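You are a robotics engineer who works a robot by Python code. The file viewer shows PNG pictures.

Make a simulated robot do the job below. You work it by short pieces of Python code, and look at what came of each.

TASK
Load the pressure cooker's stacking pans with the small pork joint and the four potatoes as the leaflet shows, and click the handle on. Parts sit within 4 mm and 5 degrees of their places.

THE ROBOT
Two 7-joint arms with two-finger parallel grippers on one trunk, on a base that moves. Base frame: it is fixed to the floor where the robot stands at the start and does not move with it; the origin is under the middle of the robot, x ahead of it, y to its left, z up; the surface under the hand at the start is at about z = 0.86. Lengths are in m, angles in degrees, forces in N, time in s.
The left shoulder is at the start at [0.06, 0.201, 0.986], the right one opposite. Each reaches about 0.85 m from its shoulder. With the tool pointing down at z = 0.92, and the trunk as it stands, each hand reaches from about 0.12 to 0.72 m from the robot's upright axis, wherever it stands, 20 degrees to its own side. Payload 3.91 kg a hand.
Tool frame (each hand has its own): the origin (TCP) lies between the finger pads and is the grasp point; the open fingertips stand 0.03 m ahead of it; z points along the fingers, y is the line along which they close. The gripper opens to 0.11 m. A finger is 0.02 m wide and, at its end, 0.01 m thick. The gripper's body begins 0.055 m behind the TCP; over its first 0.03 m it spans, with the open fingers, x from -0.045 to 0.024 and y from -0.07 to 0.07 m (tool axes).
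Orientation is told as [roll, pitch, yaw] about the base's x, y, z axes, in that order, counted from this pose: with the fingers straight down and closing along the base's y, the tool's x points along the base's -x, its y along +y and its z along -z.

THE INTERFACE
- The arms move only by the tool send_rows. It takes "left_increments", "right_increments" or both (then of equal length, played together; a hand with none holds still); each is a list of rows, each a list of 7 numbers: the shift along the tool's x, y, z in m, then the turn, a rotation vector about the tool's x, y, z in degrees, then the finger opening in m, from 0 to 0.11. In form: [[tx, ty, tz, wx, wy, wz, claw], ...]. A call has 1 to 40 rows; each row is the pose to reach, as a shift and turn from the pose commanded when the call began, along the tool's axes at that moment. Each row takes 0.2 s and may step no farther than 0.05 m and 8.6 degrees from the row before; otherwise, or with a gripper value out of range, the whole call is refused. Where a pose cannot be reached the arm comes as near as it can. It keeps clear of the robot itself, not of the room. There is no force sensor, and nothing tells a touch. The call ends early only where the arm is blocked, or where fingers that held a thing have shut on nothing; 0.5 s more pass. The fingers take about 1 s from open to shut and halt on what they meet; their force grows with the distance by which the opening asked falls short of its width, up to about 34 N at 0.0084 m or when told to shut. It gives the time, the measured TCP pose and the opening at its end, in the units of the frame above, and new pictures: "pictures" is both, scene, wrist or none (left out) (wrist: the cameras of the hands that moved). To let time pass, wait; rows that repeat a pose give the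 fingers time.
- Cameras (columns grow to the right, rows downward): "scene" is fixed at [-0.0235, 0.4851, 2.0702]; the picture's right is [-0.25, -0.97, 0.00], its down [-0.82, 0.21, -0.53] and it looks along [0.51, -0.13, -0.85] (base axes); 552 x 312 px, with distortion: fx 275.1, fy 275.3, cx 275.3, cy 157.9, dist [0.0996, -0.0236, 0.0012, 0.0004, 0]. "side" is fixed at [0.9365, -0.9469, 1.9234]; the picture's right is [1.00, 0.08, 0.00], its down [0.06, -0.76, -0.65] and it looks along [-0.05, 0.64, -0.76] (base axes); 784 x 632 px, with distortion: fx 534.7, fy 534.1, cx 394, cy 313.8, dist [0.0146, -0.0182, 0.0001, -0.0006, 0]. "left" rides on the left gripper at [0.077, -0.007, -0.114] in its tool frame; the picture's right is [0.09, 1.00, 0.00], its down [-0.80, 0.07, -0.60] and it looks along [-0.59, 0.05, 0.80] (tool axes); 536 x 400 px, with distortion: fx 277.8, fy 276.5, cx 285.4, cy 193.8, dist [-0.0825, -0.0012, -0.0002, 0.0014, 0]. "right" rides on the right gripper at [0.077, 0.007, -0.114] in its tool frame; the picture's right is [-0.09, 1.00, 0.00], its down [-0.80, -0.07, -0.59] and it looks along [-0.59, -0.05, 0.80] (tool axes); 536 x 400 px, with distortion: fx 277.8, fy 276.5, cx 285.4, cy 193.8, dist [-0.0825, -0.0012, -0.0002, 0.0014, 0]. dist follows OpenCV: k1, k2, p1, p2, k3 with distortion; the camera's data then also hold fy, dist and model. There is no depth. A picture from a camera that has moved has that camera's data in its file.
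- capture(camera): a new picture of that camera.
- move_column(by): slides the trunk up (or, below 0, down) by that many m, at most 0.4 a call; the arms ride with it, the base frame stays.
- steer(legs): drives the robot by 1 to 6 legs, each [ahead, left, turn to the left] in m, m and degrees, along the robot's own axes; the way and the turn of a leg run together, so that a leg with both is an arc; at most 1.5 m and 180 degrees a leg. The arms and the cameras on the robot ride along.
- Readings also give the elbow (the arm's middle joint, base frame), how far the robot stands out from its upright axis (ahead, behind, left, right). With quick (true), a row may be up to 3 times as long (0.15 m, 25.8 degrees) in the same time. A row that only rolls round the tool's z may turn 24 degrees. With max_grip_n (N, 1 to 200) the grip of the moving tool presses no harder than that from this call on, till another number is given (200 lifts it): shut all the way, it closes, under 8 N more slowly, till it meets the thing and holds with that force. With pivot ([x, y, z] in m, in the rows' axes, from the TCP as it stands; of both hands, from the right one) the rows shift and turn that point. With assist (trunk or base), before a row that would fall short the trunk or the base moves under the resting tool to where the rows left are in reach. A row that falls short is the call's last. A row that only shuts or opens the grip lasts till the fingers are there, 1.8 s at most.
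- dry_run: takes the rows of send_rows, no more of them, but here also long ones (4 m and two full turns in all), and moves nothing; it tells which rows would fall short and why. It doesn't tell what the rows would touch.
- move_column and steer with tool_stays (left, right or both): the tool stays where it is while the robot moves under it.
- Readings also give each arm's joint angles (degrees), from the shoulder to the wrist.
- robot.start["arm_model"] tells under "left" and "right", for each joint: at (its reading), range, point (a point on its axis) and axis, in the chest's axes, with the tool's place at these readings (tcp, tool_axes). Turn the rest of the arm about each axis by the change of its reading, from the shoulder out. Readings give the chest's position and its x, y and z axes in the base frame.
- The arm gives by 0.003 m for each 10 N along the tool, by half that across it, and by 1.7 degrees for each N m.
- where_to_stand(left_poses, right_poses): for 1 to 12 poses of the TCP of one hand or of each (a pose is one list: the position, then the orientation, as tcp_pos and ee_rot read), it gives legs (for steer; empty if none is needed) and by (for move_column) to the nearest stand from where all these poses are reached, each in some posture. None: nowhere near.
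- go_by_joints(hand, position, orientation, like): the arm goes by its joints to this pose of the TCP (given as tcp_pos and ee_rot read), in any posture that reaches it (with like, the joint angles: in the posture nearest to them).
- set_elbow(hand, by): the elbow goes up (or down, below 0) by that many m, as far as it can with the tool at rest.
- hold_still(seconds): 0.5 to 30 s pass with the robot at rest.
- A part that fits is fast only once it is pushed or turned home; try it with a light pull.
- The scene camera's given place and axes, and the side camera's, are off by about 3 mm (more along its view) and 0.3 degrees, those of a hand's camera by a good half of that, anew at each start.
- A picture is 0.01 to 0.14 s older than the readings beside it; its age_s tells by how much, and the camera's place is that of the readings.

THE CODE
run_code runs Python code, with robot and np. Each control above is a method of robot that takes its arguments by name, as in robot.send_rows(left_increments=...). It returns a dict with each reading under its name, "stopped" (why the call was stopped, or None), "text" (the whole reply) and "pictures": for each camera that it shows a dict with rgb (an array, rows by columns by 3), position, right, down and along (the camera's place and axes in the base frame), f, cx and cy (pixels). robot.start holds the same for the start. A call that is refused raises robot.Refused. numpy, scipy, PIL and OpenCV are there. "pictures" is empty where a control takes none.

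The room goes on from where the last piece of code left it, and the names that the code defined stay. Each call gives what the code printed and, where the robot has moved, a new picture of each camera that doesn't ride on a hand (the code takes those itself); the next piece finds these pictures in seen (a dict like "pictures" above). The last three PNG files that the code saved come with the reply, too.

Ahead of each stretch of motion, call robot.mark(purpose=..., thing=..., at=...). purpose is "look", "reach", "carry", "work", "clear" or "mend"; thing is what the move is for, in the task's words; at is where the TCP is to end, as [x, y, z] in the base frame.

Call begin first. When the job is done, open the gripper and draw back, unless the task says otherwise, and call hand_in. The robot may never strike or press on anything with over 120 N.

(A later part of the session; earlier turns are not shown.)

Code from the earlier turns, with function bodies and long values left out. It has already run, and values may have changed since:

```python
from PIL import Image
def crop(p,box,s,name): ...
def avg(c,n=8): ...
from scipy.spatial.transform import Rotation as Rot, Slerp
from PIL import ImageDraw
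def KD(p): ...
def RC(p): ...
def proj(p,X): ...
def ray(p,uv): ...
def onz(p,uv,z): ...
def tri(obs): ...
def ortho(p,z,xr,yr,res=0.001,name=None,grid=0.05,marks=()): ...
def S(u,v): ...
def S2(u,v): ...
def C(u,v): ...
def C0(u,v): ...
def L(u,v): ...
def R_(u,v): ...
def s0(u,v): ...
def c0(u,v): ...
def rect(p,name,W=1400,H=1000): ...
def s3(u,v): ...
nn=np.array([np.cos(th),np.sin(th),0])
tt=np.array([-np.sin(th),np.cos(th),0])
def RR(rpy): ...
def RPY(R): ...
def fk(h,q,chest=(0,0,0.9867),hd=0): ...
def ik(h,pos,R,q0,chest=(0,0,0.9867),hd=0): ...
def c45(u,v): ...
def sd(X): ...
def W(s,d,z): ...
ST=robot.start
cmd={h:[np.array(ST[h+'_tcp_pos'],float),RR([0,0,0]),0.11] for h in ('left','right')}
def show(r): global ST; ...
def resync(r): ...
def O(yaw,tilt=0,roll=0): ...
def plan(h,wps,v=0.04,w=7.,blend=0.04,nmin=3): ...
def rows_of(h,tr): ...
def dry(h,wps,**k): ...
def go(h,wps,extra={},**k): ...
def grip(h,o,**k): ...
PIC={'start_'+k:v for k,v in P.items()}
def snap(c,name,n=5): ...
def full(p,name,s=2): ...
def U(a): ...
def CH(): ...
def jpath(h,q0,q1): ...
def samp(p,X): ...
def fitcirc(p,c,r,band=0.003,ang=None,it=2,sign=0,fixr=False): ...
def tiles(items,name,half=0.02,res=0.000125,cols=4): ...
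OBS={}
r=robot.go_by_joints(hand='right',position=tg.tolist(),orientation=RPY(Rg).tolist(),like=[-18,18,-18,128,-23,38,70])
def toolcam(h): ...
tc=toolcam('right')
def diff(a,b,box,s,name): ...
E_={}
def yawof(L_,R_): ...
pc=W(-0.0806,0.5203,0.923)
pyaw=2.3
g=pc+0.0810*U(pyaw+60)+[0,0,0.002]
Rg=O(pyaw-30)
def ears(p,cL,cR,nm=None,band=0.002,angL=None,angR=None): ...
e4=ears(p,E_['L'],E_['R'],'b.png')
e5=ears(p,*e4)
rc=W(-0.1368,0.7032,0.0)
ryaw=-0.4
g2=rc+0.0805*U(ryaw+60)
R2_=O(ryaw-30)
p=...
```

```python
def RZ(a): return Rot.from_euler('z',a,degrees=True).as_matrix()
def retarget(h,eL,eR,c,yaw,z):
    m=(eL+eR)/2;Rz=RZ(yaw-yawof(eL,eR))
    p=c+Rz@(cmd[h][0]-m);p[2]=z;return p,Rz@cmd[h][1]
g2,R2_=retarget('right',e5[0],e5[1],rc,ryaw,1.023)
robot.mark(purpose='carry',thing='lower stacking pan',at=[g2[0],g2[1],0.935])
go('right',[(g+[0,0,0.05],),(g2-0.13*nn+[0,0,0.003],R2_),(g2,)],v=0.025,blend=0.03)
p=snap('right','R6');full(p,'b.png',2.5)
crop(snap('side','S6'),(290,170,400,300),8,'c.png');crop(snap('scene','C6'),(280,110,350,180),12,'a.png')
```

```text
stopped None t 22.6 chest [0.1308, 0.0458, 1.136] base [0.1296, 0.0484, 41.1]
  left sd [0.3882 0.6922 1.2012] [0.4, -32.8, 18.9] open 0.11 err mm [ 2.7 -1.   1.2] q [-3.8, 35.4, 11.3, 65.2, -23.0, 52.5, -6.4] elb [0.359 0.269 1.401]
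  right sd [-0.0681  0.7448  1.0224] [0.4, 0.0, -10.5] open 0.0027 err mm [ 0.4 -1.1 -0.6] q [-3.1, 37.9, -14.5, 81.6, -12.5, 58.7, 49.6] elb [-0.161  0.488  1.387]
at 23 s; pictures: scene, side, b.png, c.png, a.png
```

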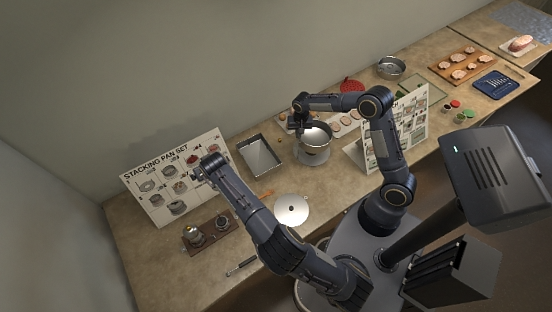

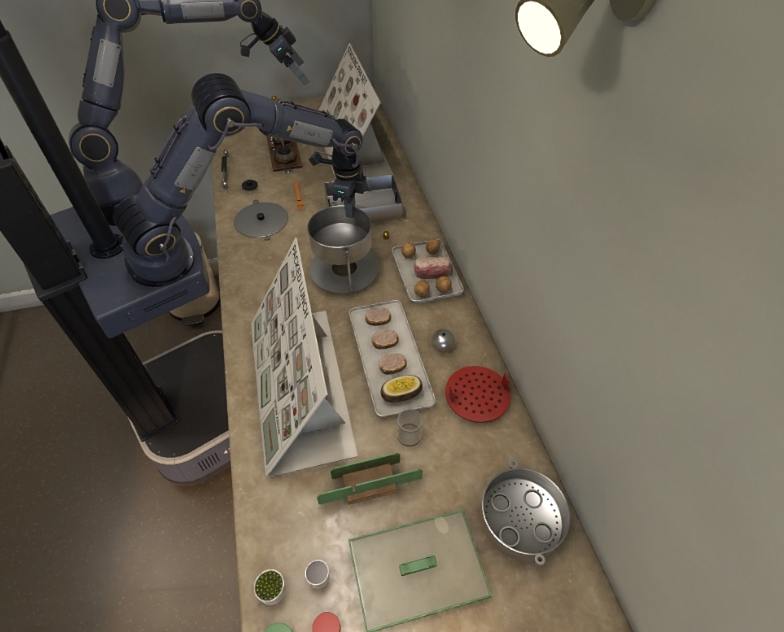

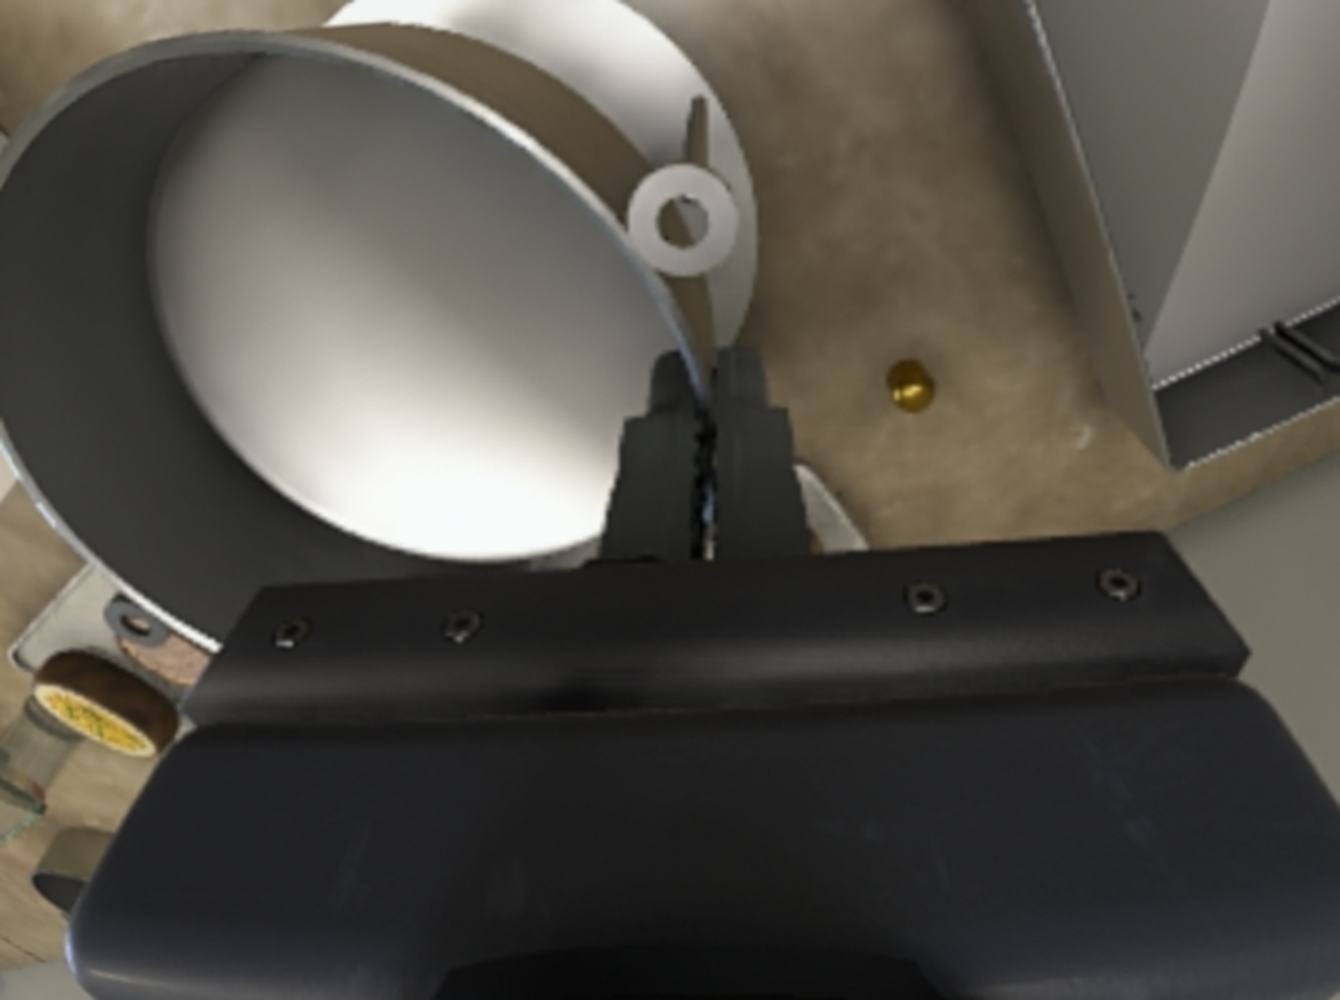

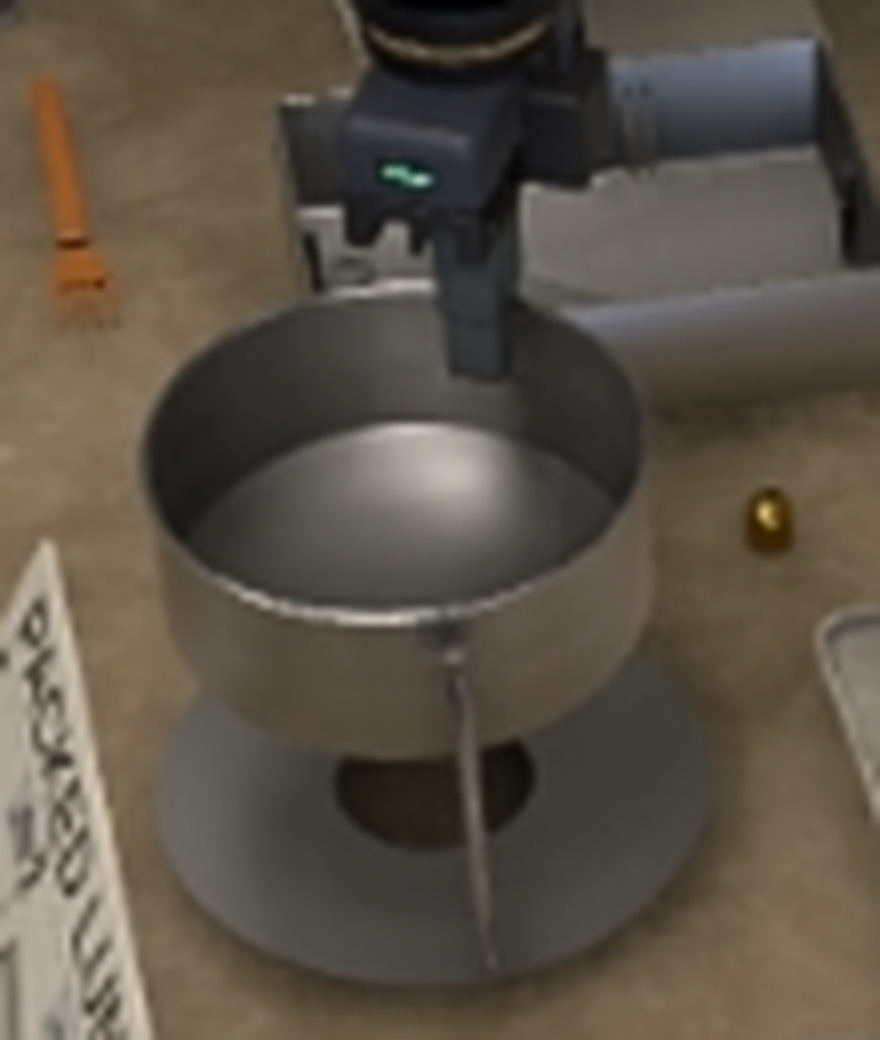

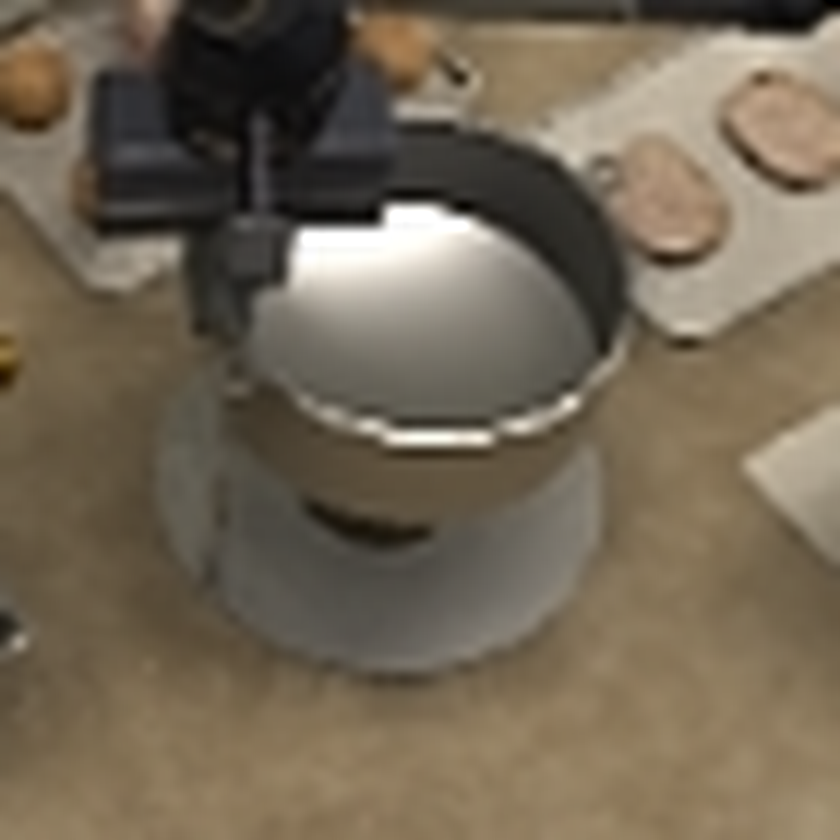

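```python
def zoom(p,X,half=20,s=14,pts=(),lines=(),gain=1):
    c=np.round(proj(p,X)).astype(int);x0,y0=c-half
    im=Image.fromarray(np.clip(p['rgb']*float(gain),0,255).astype(np.uint8)).crop((x0,y0,x0+2*half,y0+2*half)).resize((2*half*s,2*half*s),Image.BICUBIC);d=ImageDraw.Draw(im)
    f=lambda Y:(proj(p,Y)-[x0,y0]+.5)*s-.5
    for Y in pts:
        u,v=f(Y);d.ellipse([u-2,v-2,u+2,v+2],fill=(255,0,255))
    for l in lines: d.line([tuple(x) for x in f(np.array(l))],fill=(0,255,0))
    d.text((2,2),f'{x0},{y0} x{s}',fill=(255,255,0))
    return im
def sheet(ims,name,cols=3):
    w=max(i.width for i in ims);h=max(i.height for i in ims);rows=(len(ims)+cols-1)//cols
    Wd=Image.new('RGB',(w*min(cols,len(ims)),h*rows))
    for i,m in enumerate(ims): Wd.paste(m,((i%cols)*w,(i//cols)*h))
    Wd.save(name)
def circ(c,r): a=np.linspace(0,2*np.pi,73);return np.array(c)+r*np.c_[np.cos(a),np.sin(a),0*a]
def atz(X,z): return np.array([X[0],X[1],z])
p=PIC['R6'];p5=PIC['R5']
def carry_pts(pa,pb,X): return (np.array(X)-pa['position'])@RC(pa).T@RC(pb)+pb['position']
e6=carry_pts(p5,p,e5);print(sd(e6))
e6=ears(p,*e6)
print('plate',fitcirc(p,atz(rc,0.871),0.097,0.004,ang=np.arange(50,135,3),fixr=False))
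for k in ['R1','start_side','start_scene']:
    for r_ in (0.097,0.035):
        c,rr,e,m=fitcirc(PIC[k],atz(rc,0.871),r_,0.004,it=3);print(k,sd(c),rr,e,m)
ims=[]
for k,h_,s_ in (('R6',45,5),('S6',45,5),('C6',22,10)):
    for e in e6:
        ims.append(zoom(PIC[k],atz(e,0.96) if k!='R6' else atz(e,1.0),h_,s_,[e,atz(e,0.997),atz(e,0.871)],[circ(e,0.009),circ(atz(e,0.871),0.0025)],1.5))
sheet(ims,'a.png',2)
ims=[]
for k,h_,s_ in (('R1',32,7),('S3',32,7),('start_scene',16,14)):
    for e in e6:
        ims.append(zoom(PIC[k],atz(e,0.94),h_,s_,[atz(e,0.997),atz(e,0.93),atz(e,0.871)],[],1.5))
sheet(ims,'b.png',2)
```

```text
[[-0.0461  0.7036  1.0219]
 [-0.227   0.702   1.0211]]
  ear [-0.046   0.7037  1.0219] 0.009 7e-05 60
  ear [-0.228   0.7016  1.0211] 0.0099 0.00051 50
  centre [-0.137   0.7026  1.0215] span 0.18205450820499675 yaw -0.6665787565895
plate (array([0.7097, 0.103 , 0.871 ]), np.float64(0.09568878907377439), np.float64(9.117989402966653e-05), np.int64(23))
R1 [-0.1343  0.7038  0.871 ] 0.09613301396713603 0.000442953094378043 60
R1 [-0.1346  0.7036  0.871 ] 0.03453672695015292 0.0004644076950676562 60
start_side [-0.1396  0.701   0.871 ] 0.09653960901165624 0.0003653637649672081 60
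start_side [-0.1394  0.701   0.871 ] 0.03461188887664157 0.0004020893658540567 59
start_scene [-0.137   0.7017  0.871 ] 0.09675305180531128 0.0006146213288185792 55
start_scene [-0.1364  0.7017  0.871 ] 0.03473895866951565 0.0004769447792153589 60
at 23 s; pictures: a.png, b.png
```

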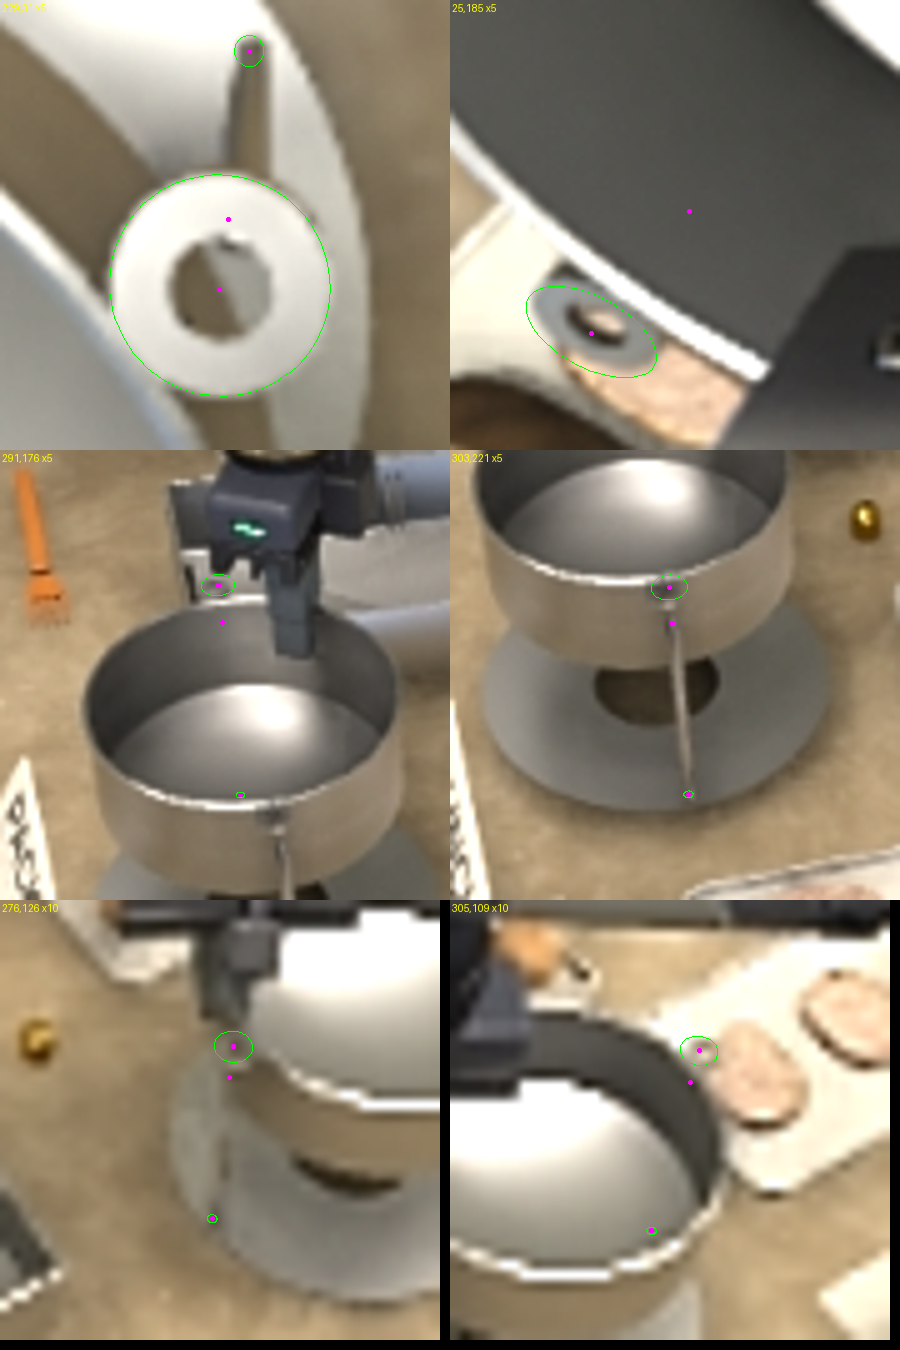

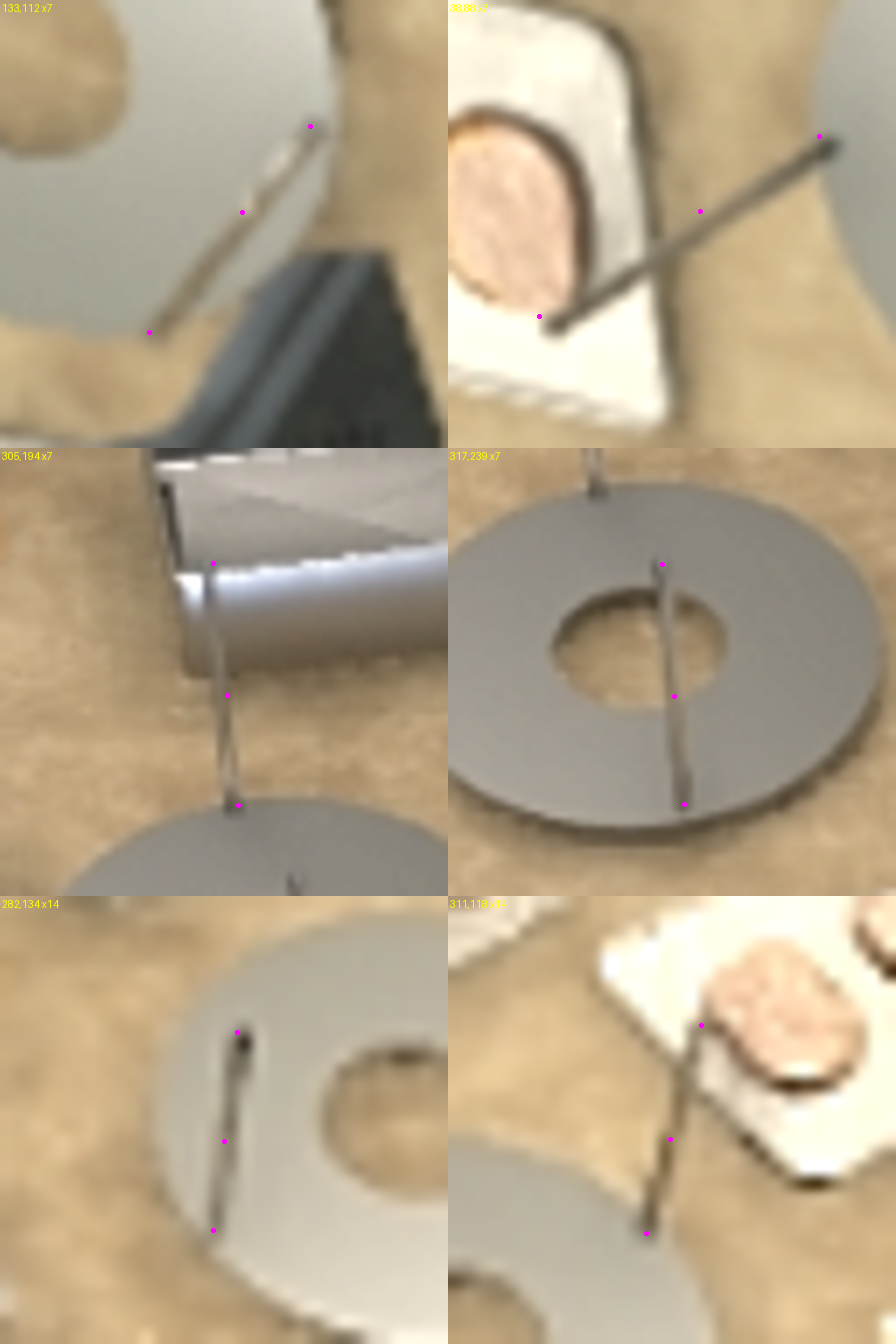

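```python
p=PIC['R6']
c,rr,e,m=fitcirc(p,e6[1]+0.001*tt,0.009,0.0015,ang=np.arange(180,361,5),it=3,sign=1);print(sd(c),rr,e,m);eR=c
def rodprof(p,X,z0,z1,half=0.012):
    v=X-p['position'];l=np.array([-v[1],v[0],0]);l/=np.linalg.norm(l)
    o=np.linspace(-half,half,97);zs=np.linspace(z0,z1,40)
    I=samp(p,np.array([[atz(X,z)+l*a for a in o] for z in zs])).mean(0)
    G=np.linalg.norm(np.gradient(I,axis=0),axis=1)
    w=np.linalg.norm(I-np.linspace(I[:12].mean(0),I[-12:].mean(0),97),axis=1);w=np.maximum(w-0.3*w.max(),0)
    return sd(l)[:2].round(2),round((w@o)/w.sum()*1000,2),round(np.mean(o[w>0])*1000,2),round(np.ptp(o[w>0])*1000,1)
for k in ['S3','S6','R1','start_scene']:
    print(k,'L',rodprof(PIC[k],e6[0],0.89,0.93),'R',rodprof(PIC[k],eR,0.885,0.915),rodprof(PIC[k],eR,0.93,0.965))
sheet([zoom(PIC['S6'],e,10,30,[e],[circ(e,0.009),[e,atz(e,0.9)]],1.8) for e in (e6[0],eR)]+[zoom(p,eR,20,15,[eR],[circ(eR,.009)],1.5)],'a.png',2)
```

```text
[-0.2261  0.701   1.0211] 0.008773659058460387 0.0001491352721300944 36
S3 L (array([ 0.11, -0.99]), np.float64(2.71), np.float64(2.88), np.float64(8.7)) R (array([ 0.13, -0.99]), np.float64(0.16), np.float64(0.0), np.float64(7.5)) (array([ 0.13, -0.99]), np.float64(0.98), np.float64(2.6), np.float64(10.0))
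S6 L (array([ 0.11, -0.99]), np.float64(2.07), np.float64(1.33), np.float64(24.0)) R (array([ 0.13, -0.99]), np.float64(-1.21), np.float64(-1.12), np.float64(5.2)) (array([ 0.13, -0.99]), np.float64(-1.01), np.float64(-0.87), np.float64(6.8))
R1 L (array([0.88, 0.47]), np.float64(3.29), np.float64(3.38), np.float64(5.3)) R (array([0.65, 0.76]), np.float64(2.97), np.float64(2.88), np.float64(7.8)) (array([0.65, 0.76]), np.float64(3.53), np.float64(3.75), np.float64(6.5))
start_scene L (array([0.74, 0.67]), np.float64(-0.97), np.float64(-1.0), np.float64(10.0)) R (array([0.63, 0.78]), np.float64(-0.1), np.float64(-0.12), np.float64(8.8)) (array([0.63, 0.78]), np.float64(-0.54), np.float64(-0.62), np.float64(8.2))
at 23 s; pictures: a.png
```

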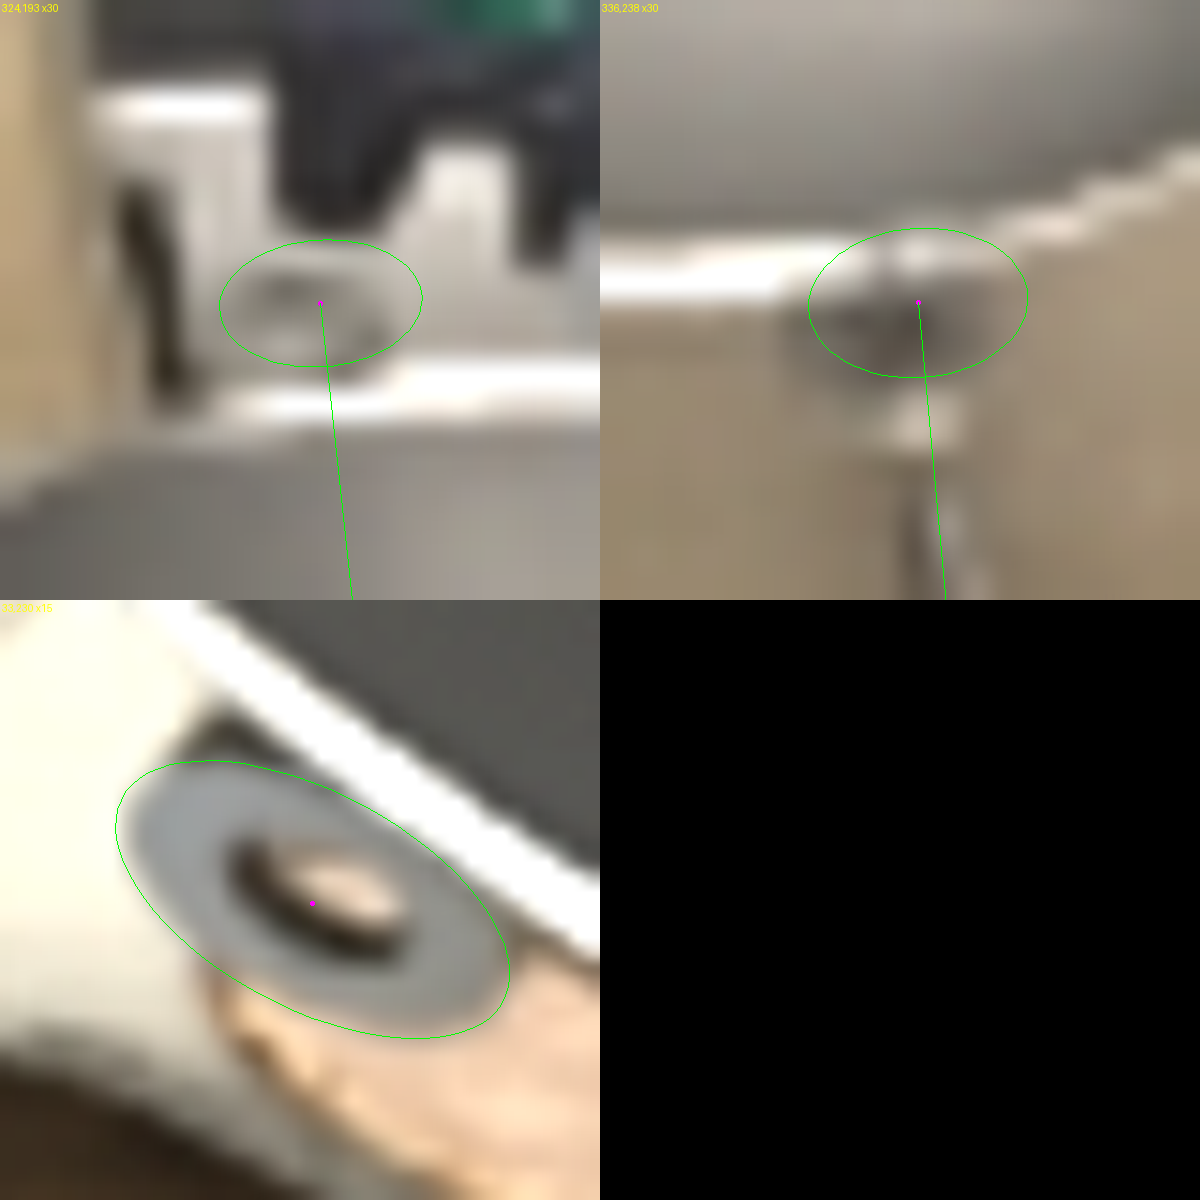

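```python
def about(h,piv,Rw): return piv+Rw@(cmd[h][0]-piv),Rw@cmd[h][1]
Rw=RZ(0.65)@Rot.from_rotvec(-0.35*nn,degrees=True).as_matrix()
g3,R3_=about('right',e6[0],Rw)
go('right',[(atz(g3,1.008),R3_),(atz(g3,0.987),)],v=0.01,blend=0.004)
p=snap('right','R7');full(p,'b.png',2.5)
crop(snap('side','S7'),(290,170,400,300),8,'c.png')
```

```text
stopped None t 24.7 chest [0.1309, 0.0459, 1.136] base [0.1296, 0.0484, 41.1]
  left sd [0.3882 0.6924 1.2012] [0.4, -32.8, 18.9] open 0.11 err mm [ 2.8 -0.9  1.2] q [-3.8, 35.4, 11.3, 65.2, -23.0, 52.5, -6.4] elb [0.359 0.269 1.401]
  right sd [-0.0671  0.7458  0.9875] [-0.3, -0.3, -9.7] open 0.0027 err mm [ 1.  -0.3  0.5] q [-2.0, 41.5, -14.7, 82.8, -12.9, 53.9, 49.3] elb [-0.153  0.504  1.377]
at 25 s; pictures: scene, side, b.png, c.png
```

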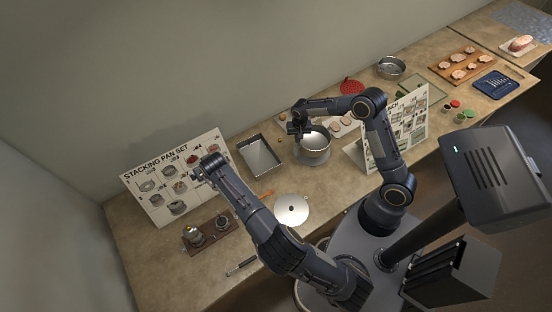

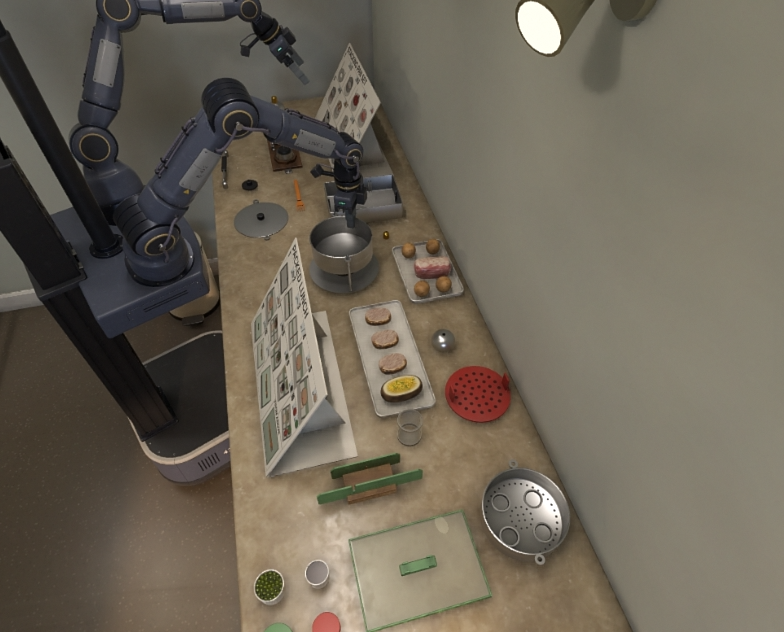

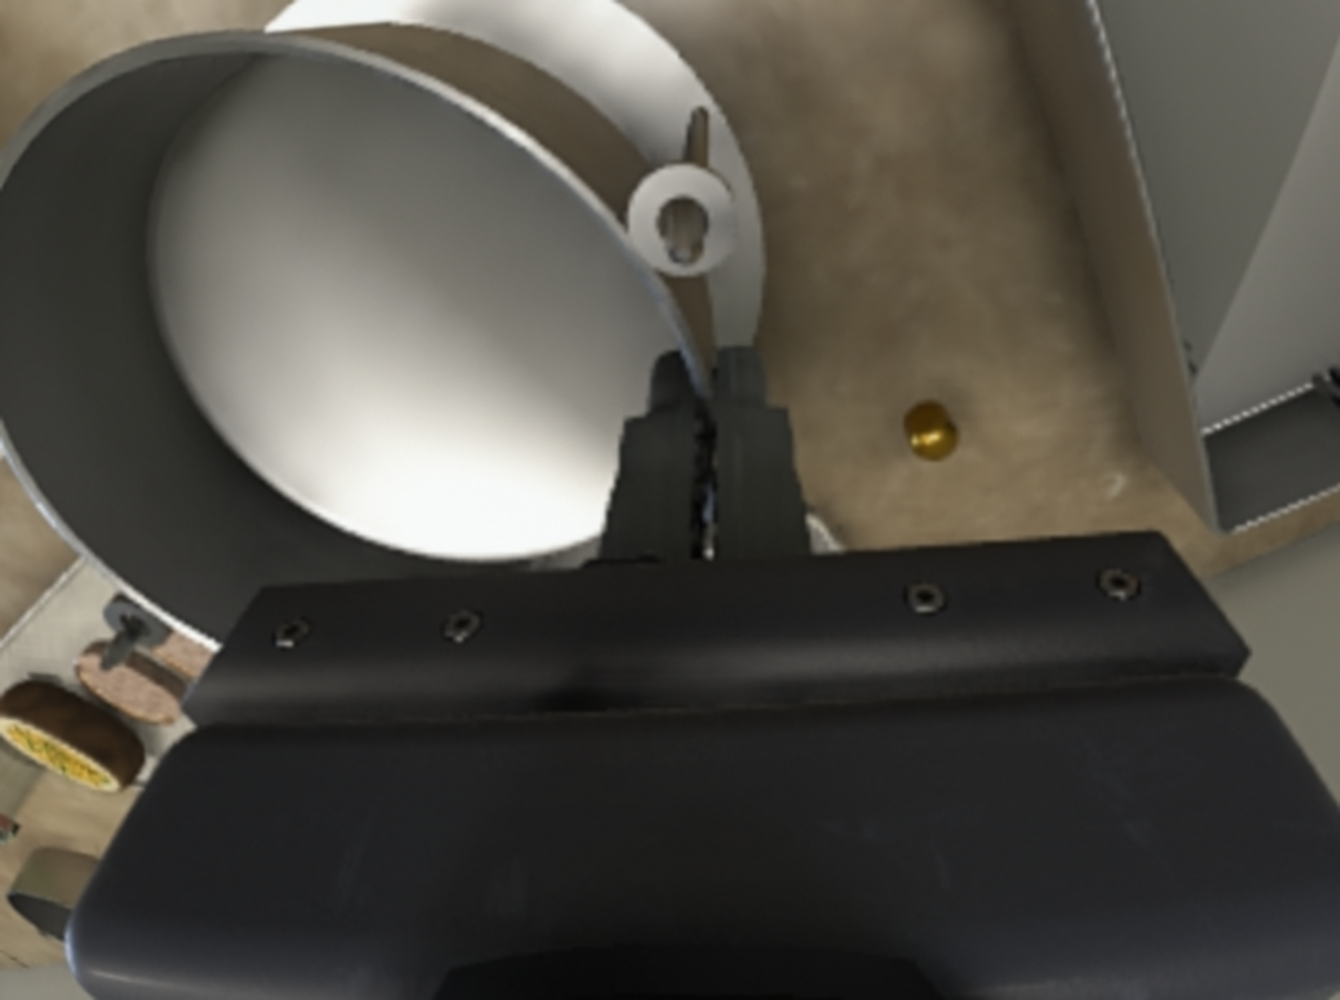

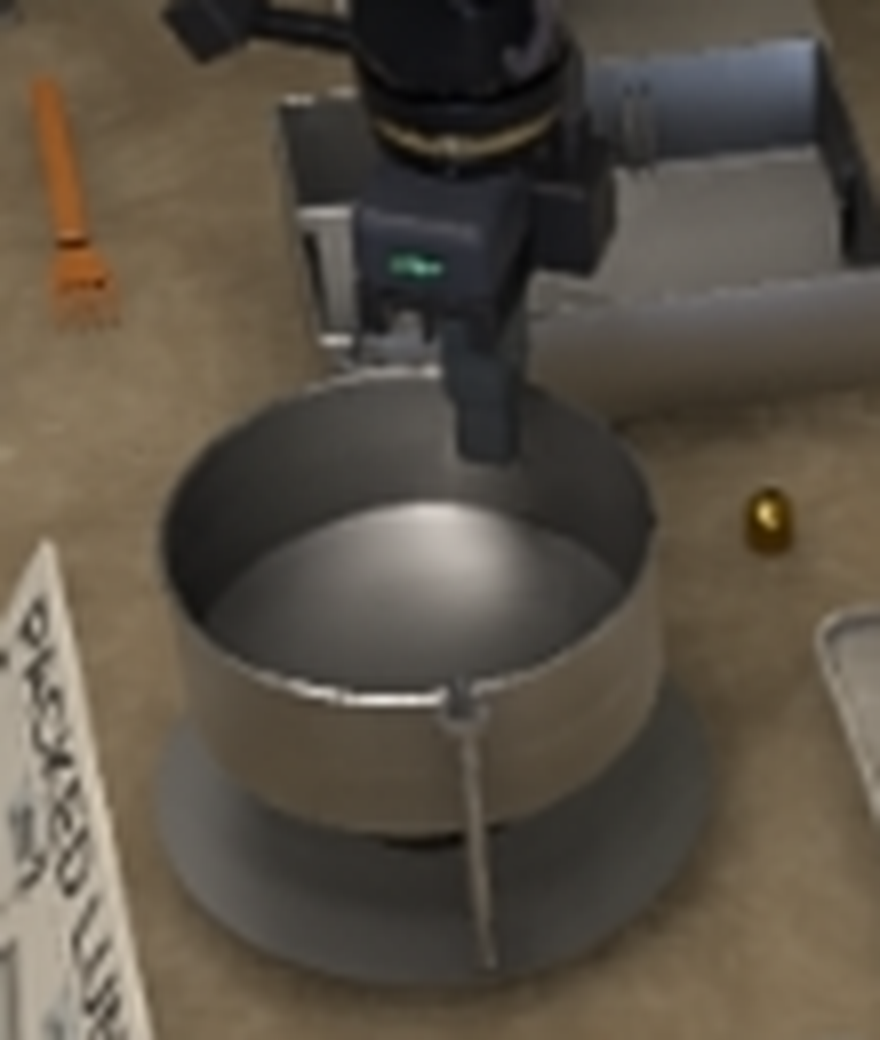

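```python
e7=carry_pts(PIC['R6'],PIC['R7'],[e6[0],eR]);print(sd(e7))
go('right',[(atz(g3,0.9335),)],v=0.015)
p=snap('right','R8');full(p,'a.png',2)
print('plate',[ (sd(x[0]),x[1:]) for x in [fitcirc(PIC[k],atz(rc,z),0.096,0.004,ang=np.arange(55,135,3),fixr=True) for k in ('R6','R8') for z in (0.866,0.871)]])
robot.mark(purpose='clear',thing='lower stacking pan',at=W(-0.1,0.62,1.22).tolist())
grip('right',0.035)
p=snap('right','R9');full(p,'b.png',2)
e9=ears(p,*[atz(e,0.932) for e in e7],'c.png')
```

```text
[[-0.0461  0.704   0.9856]
 [-0.2263  0.7037  0.9868]]
stopped None t 26.2 chest [0.1309, 0.0459, 1.1361] base [0.1296, 0.0484, 41.1]
  left sd [0.3883 0.6923 1.2012] [0.4, -32.8, 18.9] open 0.11 err mm [ 2.7 -0.9  1.2] q [-3.8, 35.4, 11.3, 65.2, -23.0, 52.5, -6.4] elb [0.359 0.269 1.401]
  right sd [-0.0663  0.7453  0.9353] [-0.3, -0.1, -9.7] open 0.0027 err mm [0.3 0.3 1.8] q [0.1, 47.1, -14.7, 83.6, -12.6, 47.4, 49.2] elb [-0.146  0.528  1.355]
plate [(array([-0.1359,  0.7048,  0.866 ]), (0.096, np.float64(0.00010978476251312375), np.int64(21))), (array([-0.1357,  0.7042,  0.871 ]), (0.096, np.float64(9.485395847623479e-05), np.int64(21))), (array([-0.1364,  0.7052,  0.866 ]), (0.096, np.float64(0.00012379323146547577), np.int64(22))), (array([-0.136 ,  0.7045,  0.871 ]), (0.096, np.float64(8.443691231620198e-05), np.int64(21)))]
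stopped None t 26.9 chest [0.1307, 0.0459, 1.1361] base [0.1296, 0.0484, 41.1]
  left sd [0.3883 0.6923 1.2011] [0.4, -32.8, 18.9] open 0.11 err mm [ 2.7 -0.9  1.1] q [-3.8, 35.5, 11.3, 65.2, -23.0, 52.5, -6.4] elb [0.359 0.269 1.401]
  right sd [-0.0661  0.7458  0.9338] [-0.3, 0.0, -9.7] open 0.0358 err mm [0.7 0.6 0.3] q [0.2, 47.3, -14.7, 83.3, -12.5, 47.5, 49.1] elb [-0.146  0.527  1.353]
  ear [-0.0458  0.7049  0.932 ] 0.0092 7e-05 49
  ear [-0.2258  0.7063  0.932 ] 0.0097 0.00077 48
  centre [-0.1358  0.7056  0.932 ] span 0.1799974336672914 yaw 0.4658128447114309
at 27 s; pictures: scene, side, a.png, b.png, c.png
```

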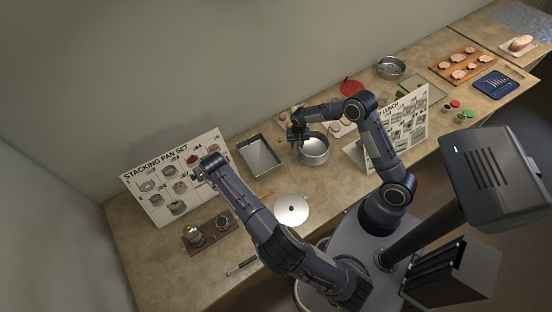

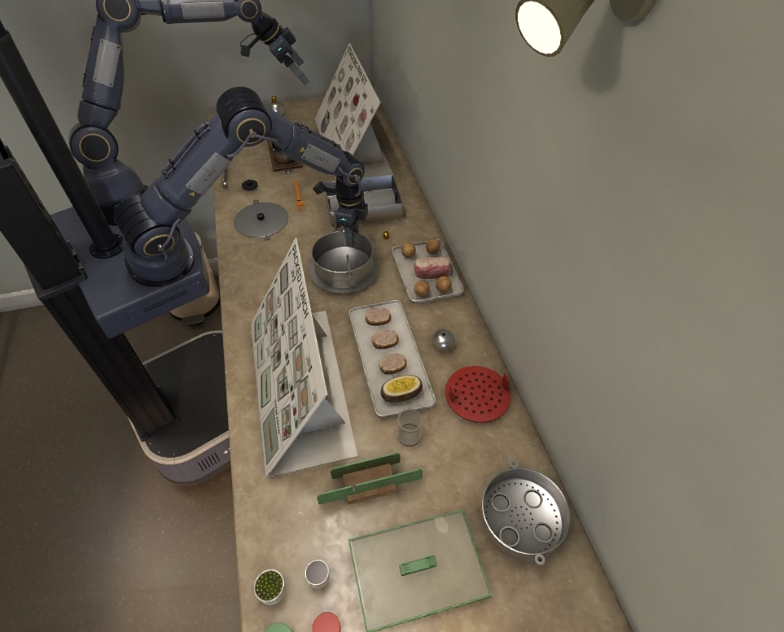

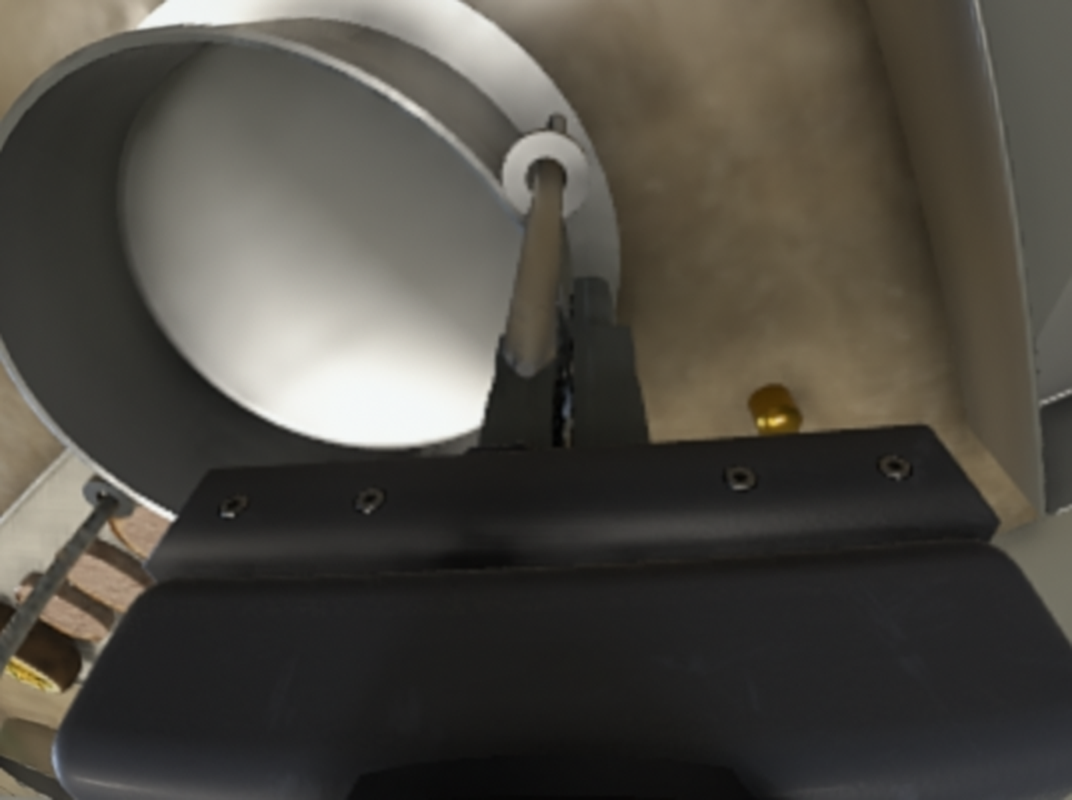

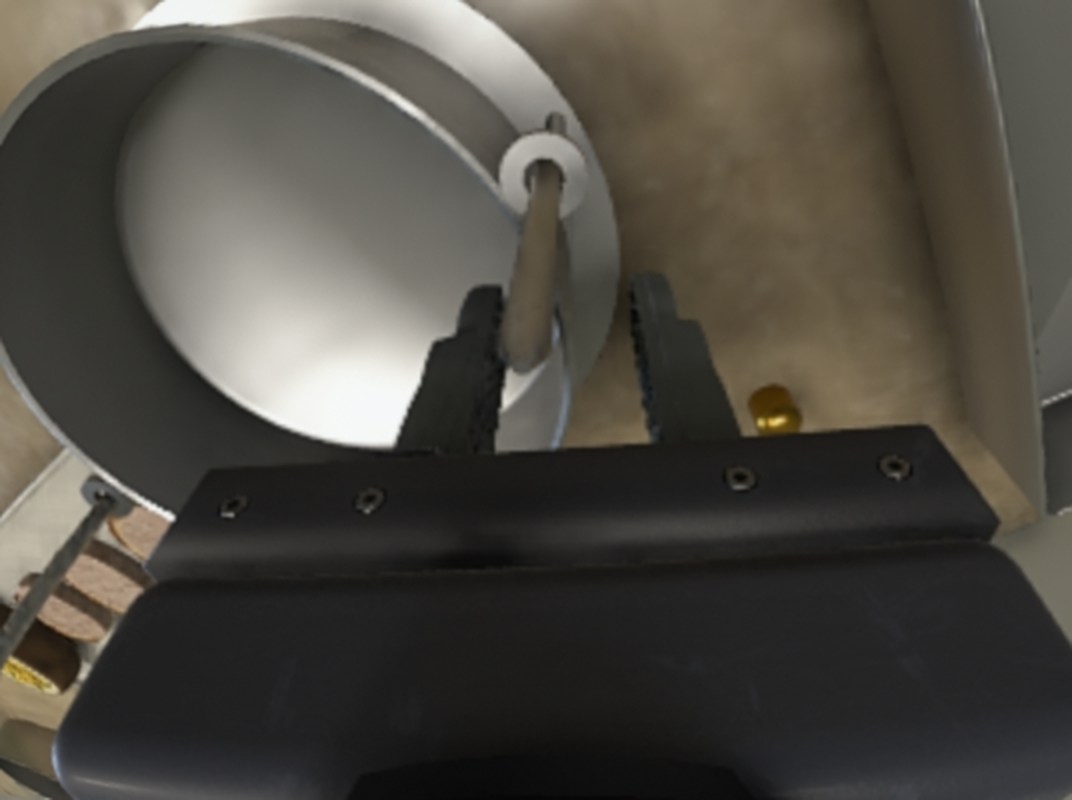

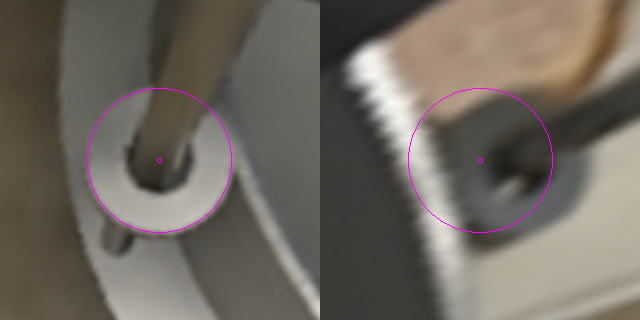

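```python
def onx(p,uv,x):
    d=ray(p,uv); t=(x-p['position'][0])/d[...,0]; return p['position']+d*np.asarray(t)[...,None]
def px(uv,s,o=(0,0)): return (np.array(uv,float)+.5)/s-.5+o
print(onx(tc,px([(798,341),(838,343),(858,400),(885,402),(938,543),(566,400),(562,424),(531,430),(484,564)],2.5),0.0095))
wp=[(atz(g3,1.06),),(W(0.01,0.72,1.22),O(0),0.045)]
dry('right',wp)
robot.mark(purpose='clear',thing='lower stacking pan',at=wp[-1][0].tolist())
go('right',wp,blend=0.03)
full(snap('right','R10'),'a.png',2.5);snap('side','S10');snap('scene','C10')
def legs_to(pts):
    x,y,hd=ST['robot x, y, heading'];cur=np.array([x,y,0]);Rb=RZ(hd);L_=[]
    for s,d in pts:
        t=W(s,d,0);v=Rb.T@(t-cur);L_.append([float(v[0]),float(v[1]),0]);cur=t
    return L_
def drive(pts):
    L_=legs_to(pts);print(L_)
    r=robot.steer(legs=L_);resync(r);show(r);print('base sd',sd(r['chest position']))
    if r['stopped']: print(r['text'])
    return r
robot.mark(purpose='reach',thing='red trivet',at=W(-0.617,0.86,0.925).tolist())
r=drive([(-0.2,-0.015),(-0.63,0.153)])
full(snap('right','R11'),'b.png',2.5);full(snap('left','L11'),'c.png',2.5)
```

```text
[[ 0.0095  0.0199  0.0306]
 [ 0.0095  0.0285  0.028 ]
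 [ 0.0095  0.0286  0.0022]
 [ 0.0095  0.0334  0.0007]
 [ 0.0095  0.033  -0.0399]
 [ 0.0095 -0.0298  0.0115]
 [ 0.0095 -0.0289  0.0018]
 [ 0.0095 -0.0349  0.0005]
 [ 0.0095 -0.0338 -0.0379]]
every row is in reach
stopped None t 29.9 chest [0.1305, 0.0459, 1.1361] base [0.1296, 0.0484, 41.1]
  left sd [0.3885 0.6922 1.2011] [0.4, -32.8, 18.9] open 0.11 err mm [ 2.5 -0.7  1.1] q [-3.8, 35.5, 11.3, 65.1, -23.0, 52.5, -6.4] elb [0.359 0.269 1.401]
  right sd [0.0101 0.7203 1.2192] [0.0, 0.0, 19.1] open 0.0437 err mm [ 0.3  0.2 -0.8] q [-14.9, 32.1, -7.5, 60.1, -15.8, 90.9, 30.5] elb [-0.152  0.448  1.421]
[[-0.21824091348178443, -0.13112736116512483, 0], [-0.005142115077171564, -0.4616249112131332, 0]]
stopped None t 34.2 chest [0.3531, -0.5478, 1.1367] base [0.3472, -0.5489, 40.9]
  left sd [-0.2447  0.7061  1.2008] [0.4, -32.8, 19.2] open 0.11 err mm [0. 0. 0.] q [-3.8, 35.5, 11.3, 65.2, -23.0, 52.5, -6.4] elb [-0.278  0.282  1.401]
  right sd [-0.6235  0.7337  1.2189] [0.0, 0.0, 19.3] open 0.0437 err mm [0. 0. 0.] q [-15.0, 32.1, -7.5, 60.2, -15.8, 90.8, 30.5] elb [-0.784  0.463  1.423]
base sd [-0.6332  0.1542  1.1367]
at 34 s; pictures: scene, side, a.png, b.png, c.png
```

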